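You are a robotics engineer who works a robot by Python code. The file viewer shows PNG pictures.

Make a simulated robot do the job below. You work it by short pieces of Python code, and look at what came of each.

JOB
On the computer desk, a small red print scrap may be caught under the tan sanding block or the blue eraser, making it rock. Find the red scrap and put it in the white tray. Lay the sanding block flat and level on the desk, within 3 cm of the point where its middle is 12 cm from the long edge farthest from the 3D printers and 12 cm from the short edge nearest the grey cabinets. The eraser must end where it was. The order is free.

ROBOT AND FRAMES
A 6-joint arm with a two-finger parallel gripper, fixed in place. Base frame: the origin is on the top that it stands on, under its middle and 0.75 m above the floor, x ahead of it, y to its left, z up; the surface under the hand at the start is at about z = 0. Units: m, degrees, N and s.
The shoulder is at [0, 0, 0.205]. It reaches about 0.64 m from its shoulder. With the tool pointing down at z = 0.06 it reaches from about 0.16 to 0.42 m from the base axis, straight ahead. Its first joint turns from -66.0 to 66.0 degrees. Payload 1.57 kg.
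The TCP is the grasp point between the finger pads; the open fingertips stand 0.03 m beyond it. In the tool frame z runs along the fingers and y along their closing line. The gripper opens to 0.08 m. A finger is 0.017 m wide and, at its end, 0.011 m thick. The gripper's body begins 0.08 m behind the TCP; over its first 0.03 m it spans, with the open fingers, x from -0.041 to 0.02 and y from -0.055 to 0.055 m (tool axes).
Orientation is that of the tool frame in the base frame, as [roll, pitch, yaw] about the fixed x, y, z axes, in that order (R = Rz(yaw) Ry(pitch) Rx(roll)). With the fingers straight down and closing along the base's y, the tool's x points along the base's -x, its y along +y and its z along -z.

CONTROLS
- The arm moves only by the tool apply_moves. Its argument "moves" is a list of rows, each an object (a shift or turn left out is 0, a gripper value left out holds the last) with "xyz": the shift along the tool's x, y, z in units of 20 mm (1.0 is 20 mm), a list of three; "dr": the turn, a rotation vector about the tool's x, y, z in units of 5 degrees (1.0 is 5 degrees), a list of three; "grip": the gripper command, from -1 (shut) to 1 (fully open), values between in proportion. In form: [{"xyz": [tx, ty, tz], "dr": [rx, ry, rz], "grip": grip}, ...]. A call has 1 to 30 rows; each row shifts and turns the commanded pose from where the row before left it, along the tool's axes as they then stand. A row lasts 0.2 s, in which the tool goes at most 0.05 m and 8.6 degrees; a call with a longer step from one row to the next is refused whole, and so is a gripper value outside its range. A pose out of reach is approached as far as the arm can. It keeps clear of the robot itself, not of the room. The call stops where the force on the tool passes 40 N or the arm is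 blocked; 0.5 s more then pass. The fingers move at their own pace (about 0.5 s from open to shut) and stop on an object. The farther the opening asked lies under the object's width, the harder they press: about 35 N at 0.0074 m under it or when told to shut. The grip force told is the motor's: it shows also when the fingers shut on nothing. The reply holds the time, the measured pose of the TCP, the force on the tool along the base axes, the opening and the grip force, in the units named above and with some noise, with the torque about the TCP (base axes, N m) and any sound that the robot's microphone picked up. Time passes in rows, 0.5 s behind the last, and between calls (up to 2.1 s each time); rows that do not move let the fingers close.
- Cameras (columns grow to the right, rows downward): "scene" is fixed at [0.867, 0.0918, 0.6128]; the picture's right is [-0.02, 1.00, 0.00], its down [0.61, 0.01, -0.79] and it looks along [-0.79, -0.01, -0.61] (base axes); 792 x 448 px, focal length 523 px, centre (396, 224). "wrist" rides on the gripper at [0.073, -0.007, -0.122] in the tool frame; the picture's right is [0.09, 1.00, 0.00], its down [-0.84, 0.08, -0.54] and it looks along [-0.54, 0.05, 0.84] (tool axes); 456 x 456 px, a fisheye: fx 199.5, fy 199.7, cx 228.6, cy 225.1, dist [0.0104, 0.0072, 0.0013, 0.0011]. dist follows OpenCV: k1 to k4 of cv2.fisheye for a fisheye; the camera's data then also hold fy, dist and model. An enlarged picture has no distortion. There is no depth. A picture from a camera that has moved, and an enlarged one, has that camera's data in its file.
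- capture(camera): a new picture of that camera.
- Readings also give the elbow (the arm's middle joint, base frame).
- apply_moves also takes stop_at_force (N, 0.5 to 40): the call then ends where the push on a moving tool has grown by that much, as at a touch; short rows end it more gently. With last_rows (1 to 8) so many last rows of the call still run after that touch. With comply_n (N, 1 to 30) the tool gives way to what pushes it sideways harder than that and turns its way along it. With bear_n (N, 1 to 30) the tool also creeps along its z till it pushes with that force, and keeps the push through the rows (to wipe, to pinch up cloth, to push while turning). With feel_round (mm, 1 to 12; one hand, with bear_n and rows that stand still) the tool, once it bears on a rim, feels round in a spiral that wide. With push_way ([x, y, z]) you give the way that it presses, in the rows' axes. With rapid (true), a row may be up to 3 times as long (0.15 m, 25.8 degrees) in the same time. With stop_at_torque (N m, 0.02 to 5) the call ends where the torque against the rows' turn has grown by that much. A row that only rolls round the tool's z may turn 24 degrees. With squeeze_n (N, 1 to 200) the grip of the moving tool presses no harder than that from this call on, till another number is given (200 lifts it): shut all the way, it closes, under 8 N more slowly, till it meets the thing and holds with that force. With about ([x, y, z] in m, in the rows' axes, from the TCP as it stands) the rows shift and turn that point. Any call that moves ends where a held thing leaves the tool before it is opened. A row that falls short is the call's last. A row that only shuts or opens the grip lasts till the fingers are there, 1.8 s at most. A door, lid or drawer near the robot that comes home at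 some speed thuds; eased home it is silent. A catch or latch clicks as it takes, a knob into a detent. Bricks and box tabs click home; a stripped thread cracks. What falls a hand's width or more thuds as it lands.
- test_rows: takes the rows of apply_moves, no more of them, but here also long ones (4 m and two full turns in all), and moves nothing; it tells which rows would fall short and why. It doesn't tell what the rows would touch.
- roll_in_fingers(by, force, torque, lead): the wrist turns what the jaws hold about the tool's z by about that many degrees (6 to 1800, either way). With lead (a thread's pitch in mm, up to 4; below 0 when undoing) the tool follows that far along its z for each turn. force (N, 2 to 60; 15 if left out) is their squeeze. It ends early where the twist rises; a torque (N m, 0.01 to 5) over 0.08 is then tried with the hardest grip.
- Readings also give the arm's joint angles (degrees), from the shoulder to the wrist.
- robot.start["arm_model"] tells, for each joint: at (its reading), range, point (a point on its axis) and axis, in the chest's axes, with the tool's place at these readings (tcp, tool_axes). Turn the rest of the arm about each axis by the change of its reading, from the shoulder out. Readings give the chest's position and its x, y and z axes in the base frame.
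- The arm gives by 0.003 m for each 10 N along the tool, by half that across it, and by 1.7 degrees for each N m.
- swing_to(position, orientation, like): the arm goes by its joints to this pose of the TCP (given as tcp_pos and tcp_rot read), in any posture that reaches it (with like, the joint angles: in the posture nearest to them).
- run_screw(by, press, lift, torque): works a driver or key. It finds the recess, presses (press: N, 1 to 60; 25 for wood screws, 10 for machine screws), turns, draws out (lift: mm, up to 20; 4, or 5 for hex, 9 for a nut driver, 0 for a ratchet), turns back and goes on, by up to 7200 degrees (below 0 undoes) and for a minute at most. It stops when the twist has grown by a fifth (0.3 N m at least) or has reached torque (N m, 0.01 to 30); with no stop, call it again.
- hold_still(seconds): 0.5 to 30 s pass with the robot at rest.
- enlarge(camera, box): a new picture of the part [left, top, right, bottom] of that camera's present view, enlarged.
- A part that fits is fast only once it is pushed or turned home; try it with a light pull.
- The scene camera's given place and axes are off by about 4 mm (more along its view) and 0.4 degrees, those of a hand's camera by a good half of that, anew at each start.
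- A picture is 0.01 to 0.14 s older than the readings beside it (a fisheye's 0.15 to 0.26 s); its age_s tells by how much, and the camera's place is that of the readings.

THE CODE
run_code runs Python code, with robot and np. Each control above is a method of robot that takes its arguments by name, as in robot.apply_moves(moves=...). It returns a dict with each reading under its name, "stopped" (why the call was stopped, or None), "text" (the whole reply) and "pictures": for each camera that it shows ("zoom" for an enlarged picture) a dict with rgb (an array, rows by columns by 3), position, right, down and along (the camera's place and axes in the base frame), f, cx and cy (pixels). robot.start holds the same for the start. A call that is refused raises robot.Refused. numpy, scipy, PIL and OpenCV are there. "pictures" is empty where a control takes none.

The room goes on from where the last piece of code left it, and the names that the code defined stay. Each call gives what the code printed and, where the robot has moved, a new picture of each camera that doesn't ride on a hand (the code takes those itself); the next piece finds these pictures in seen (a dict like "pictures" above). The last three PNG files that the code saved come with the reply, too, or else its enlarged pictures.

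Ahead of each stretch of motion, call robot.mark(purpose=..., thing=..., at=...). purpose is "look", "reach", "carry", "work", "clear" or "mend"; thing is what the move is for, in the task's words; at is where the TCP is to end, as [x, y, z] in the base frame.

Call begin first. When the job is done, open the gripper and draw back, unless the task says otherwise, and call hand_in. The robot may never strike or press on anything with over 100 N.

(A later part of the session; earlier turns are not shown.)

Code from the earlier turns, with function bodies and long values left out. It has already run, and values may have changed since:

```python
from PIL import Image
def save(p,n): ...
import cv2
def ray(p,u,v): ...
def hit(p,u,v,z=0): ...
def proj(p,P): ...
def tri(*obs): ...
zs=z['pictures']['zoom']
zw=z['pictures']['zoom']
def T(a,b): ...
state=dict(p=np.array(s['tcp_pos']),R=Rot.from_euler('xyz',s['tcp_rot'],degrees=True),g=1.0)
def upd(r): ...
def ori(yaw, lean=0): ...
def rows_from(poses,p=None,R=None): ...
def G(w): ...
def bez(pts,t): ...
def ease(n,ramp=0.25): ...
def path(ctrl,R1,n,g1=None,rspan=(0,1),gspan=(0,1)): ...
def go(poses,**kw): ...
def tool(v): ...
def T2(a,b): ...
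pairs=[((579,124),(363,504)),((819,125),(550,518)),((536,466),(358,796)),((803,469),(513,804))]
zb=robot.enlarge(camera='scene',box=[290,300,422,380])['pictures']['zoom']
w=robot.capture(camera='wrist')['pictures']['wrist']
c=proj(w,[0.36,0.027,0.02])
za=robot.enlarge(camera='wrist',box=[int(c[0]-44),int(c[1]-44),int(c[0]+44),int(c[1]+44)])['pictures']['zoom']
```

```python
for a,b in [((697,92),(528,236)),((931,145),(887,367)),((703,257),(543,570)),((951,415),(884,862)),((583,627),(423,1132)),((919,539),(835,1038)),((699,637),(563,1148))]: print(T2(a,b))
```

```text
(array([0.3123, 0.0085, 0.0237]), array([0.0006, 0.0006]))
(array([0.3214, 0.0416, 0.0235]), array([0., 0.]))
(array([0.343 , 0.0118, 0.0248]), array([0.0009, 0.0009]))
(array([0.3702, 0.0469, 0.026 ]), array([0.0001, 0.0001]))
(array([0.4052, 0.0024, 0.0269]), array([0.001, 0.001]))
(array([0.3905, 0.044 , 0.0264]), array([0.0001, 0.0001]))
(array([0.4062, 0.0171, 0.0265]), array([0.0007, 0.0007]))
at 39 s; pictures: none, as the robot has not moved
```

```python
def rect(p,c,z=0.026,hx=0.047,hy=0.024,res=0.0002):
    xs=np.arange(-hx,hx,res)+c[0]; ys=np.arange(-hy,hy,res)+c[1]
    X,Y=np.meshgrid(xs,ys,indexing='ij'); D=np.stack([X,Y,np.full_like(X,z)],-1)-p['position']
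    a=D@p['along']; u=p['cx']+p['f']*(D@p['right'])/a-0.5; v=p['cy']+p['f']*(D@p['down'])/a-0.5
    g=cv2.remap(cv2.cvtColor(p['rgb'],cv2.COLOR_RGB2GRAY).astype(np.float32),u.astype(np.float32),v.astype(np.float32),cv2.INTER_LINEAR)
    return cv2.GaussianBlur(g,(0,0),2)-cv2.GaussianBlur(g,(0,0),14)
def align(A,B):
    (dx,dy),_=cv2.phaseCorrelate(A,B)
    m=cv2.matchTemplate(B,A[180:290,60:180],cv2.TM_CCOEFF_NORMED); _,_,_,l=cv2.minMaxLoc(m)
    W=np.array([[1,0,l[0]-60],[0,1,l[1]-180]],np.float32)
    return cv2.findTransformECC(A,B,W,cv2.MOTION_AFFINE,(3,200,1e-6))
A=rect(zs,[0.198,0.003])
print('scene now vs scene start',align(A,rect(zb,[0.363,0.0276])))
print('wrist now vs scene start',align(A,rect(za,[0.363,0.0276])))
print('wrist start vs scene start',align(A,rect(zw,[0.198,-0.002])))
```

```text
scene now vs scene start (0.9968896186750215, array([[ 0.9998,  0.0069, -5.738 ],
       [-0.0059,  1.0006,  1.0336]], dtype=float32))
wrist now vs scene start (0.9939816610653707, array([[  1.04  ,   0.0088, -16.4102],
       [ -0.0042,   1.0411, -10.8801]], dtype=float32))
wrist start vs scene start (0.9937579831887821, array([[  1.022 ,   0.0012, -11.7806],
       [  0.0018,   1.0234,   3.7053]], dtype=float32))
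at 39 s; pictures: none, as the robot has not moved
```

Request:
hand_in()

```text
Handed in.
```

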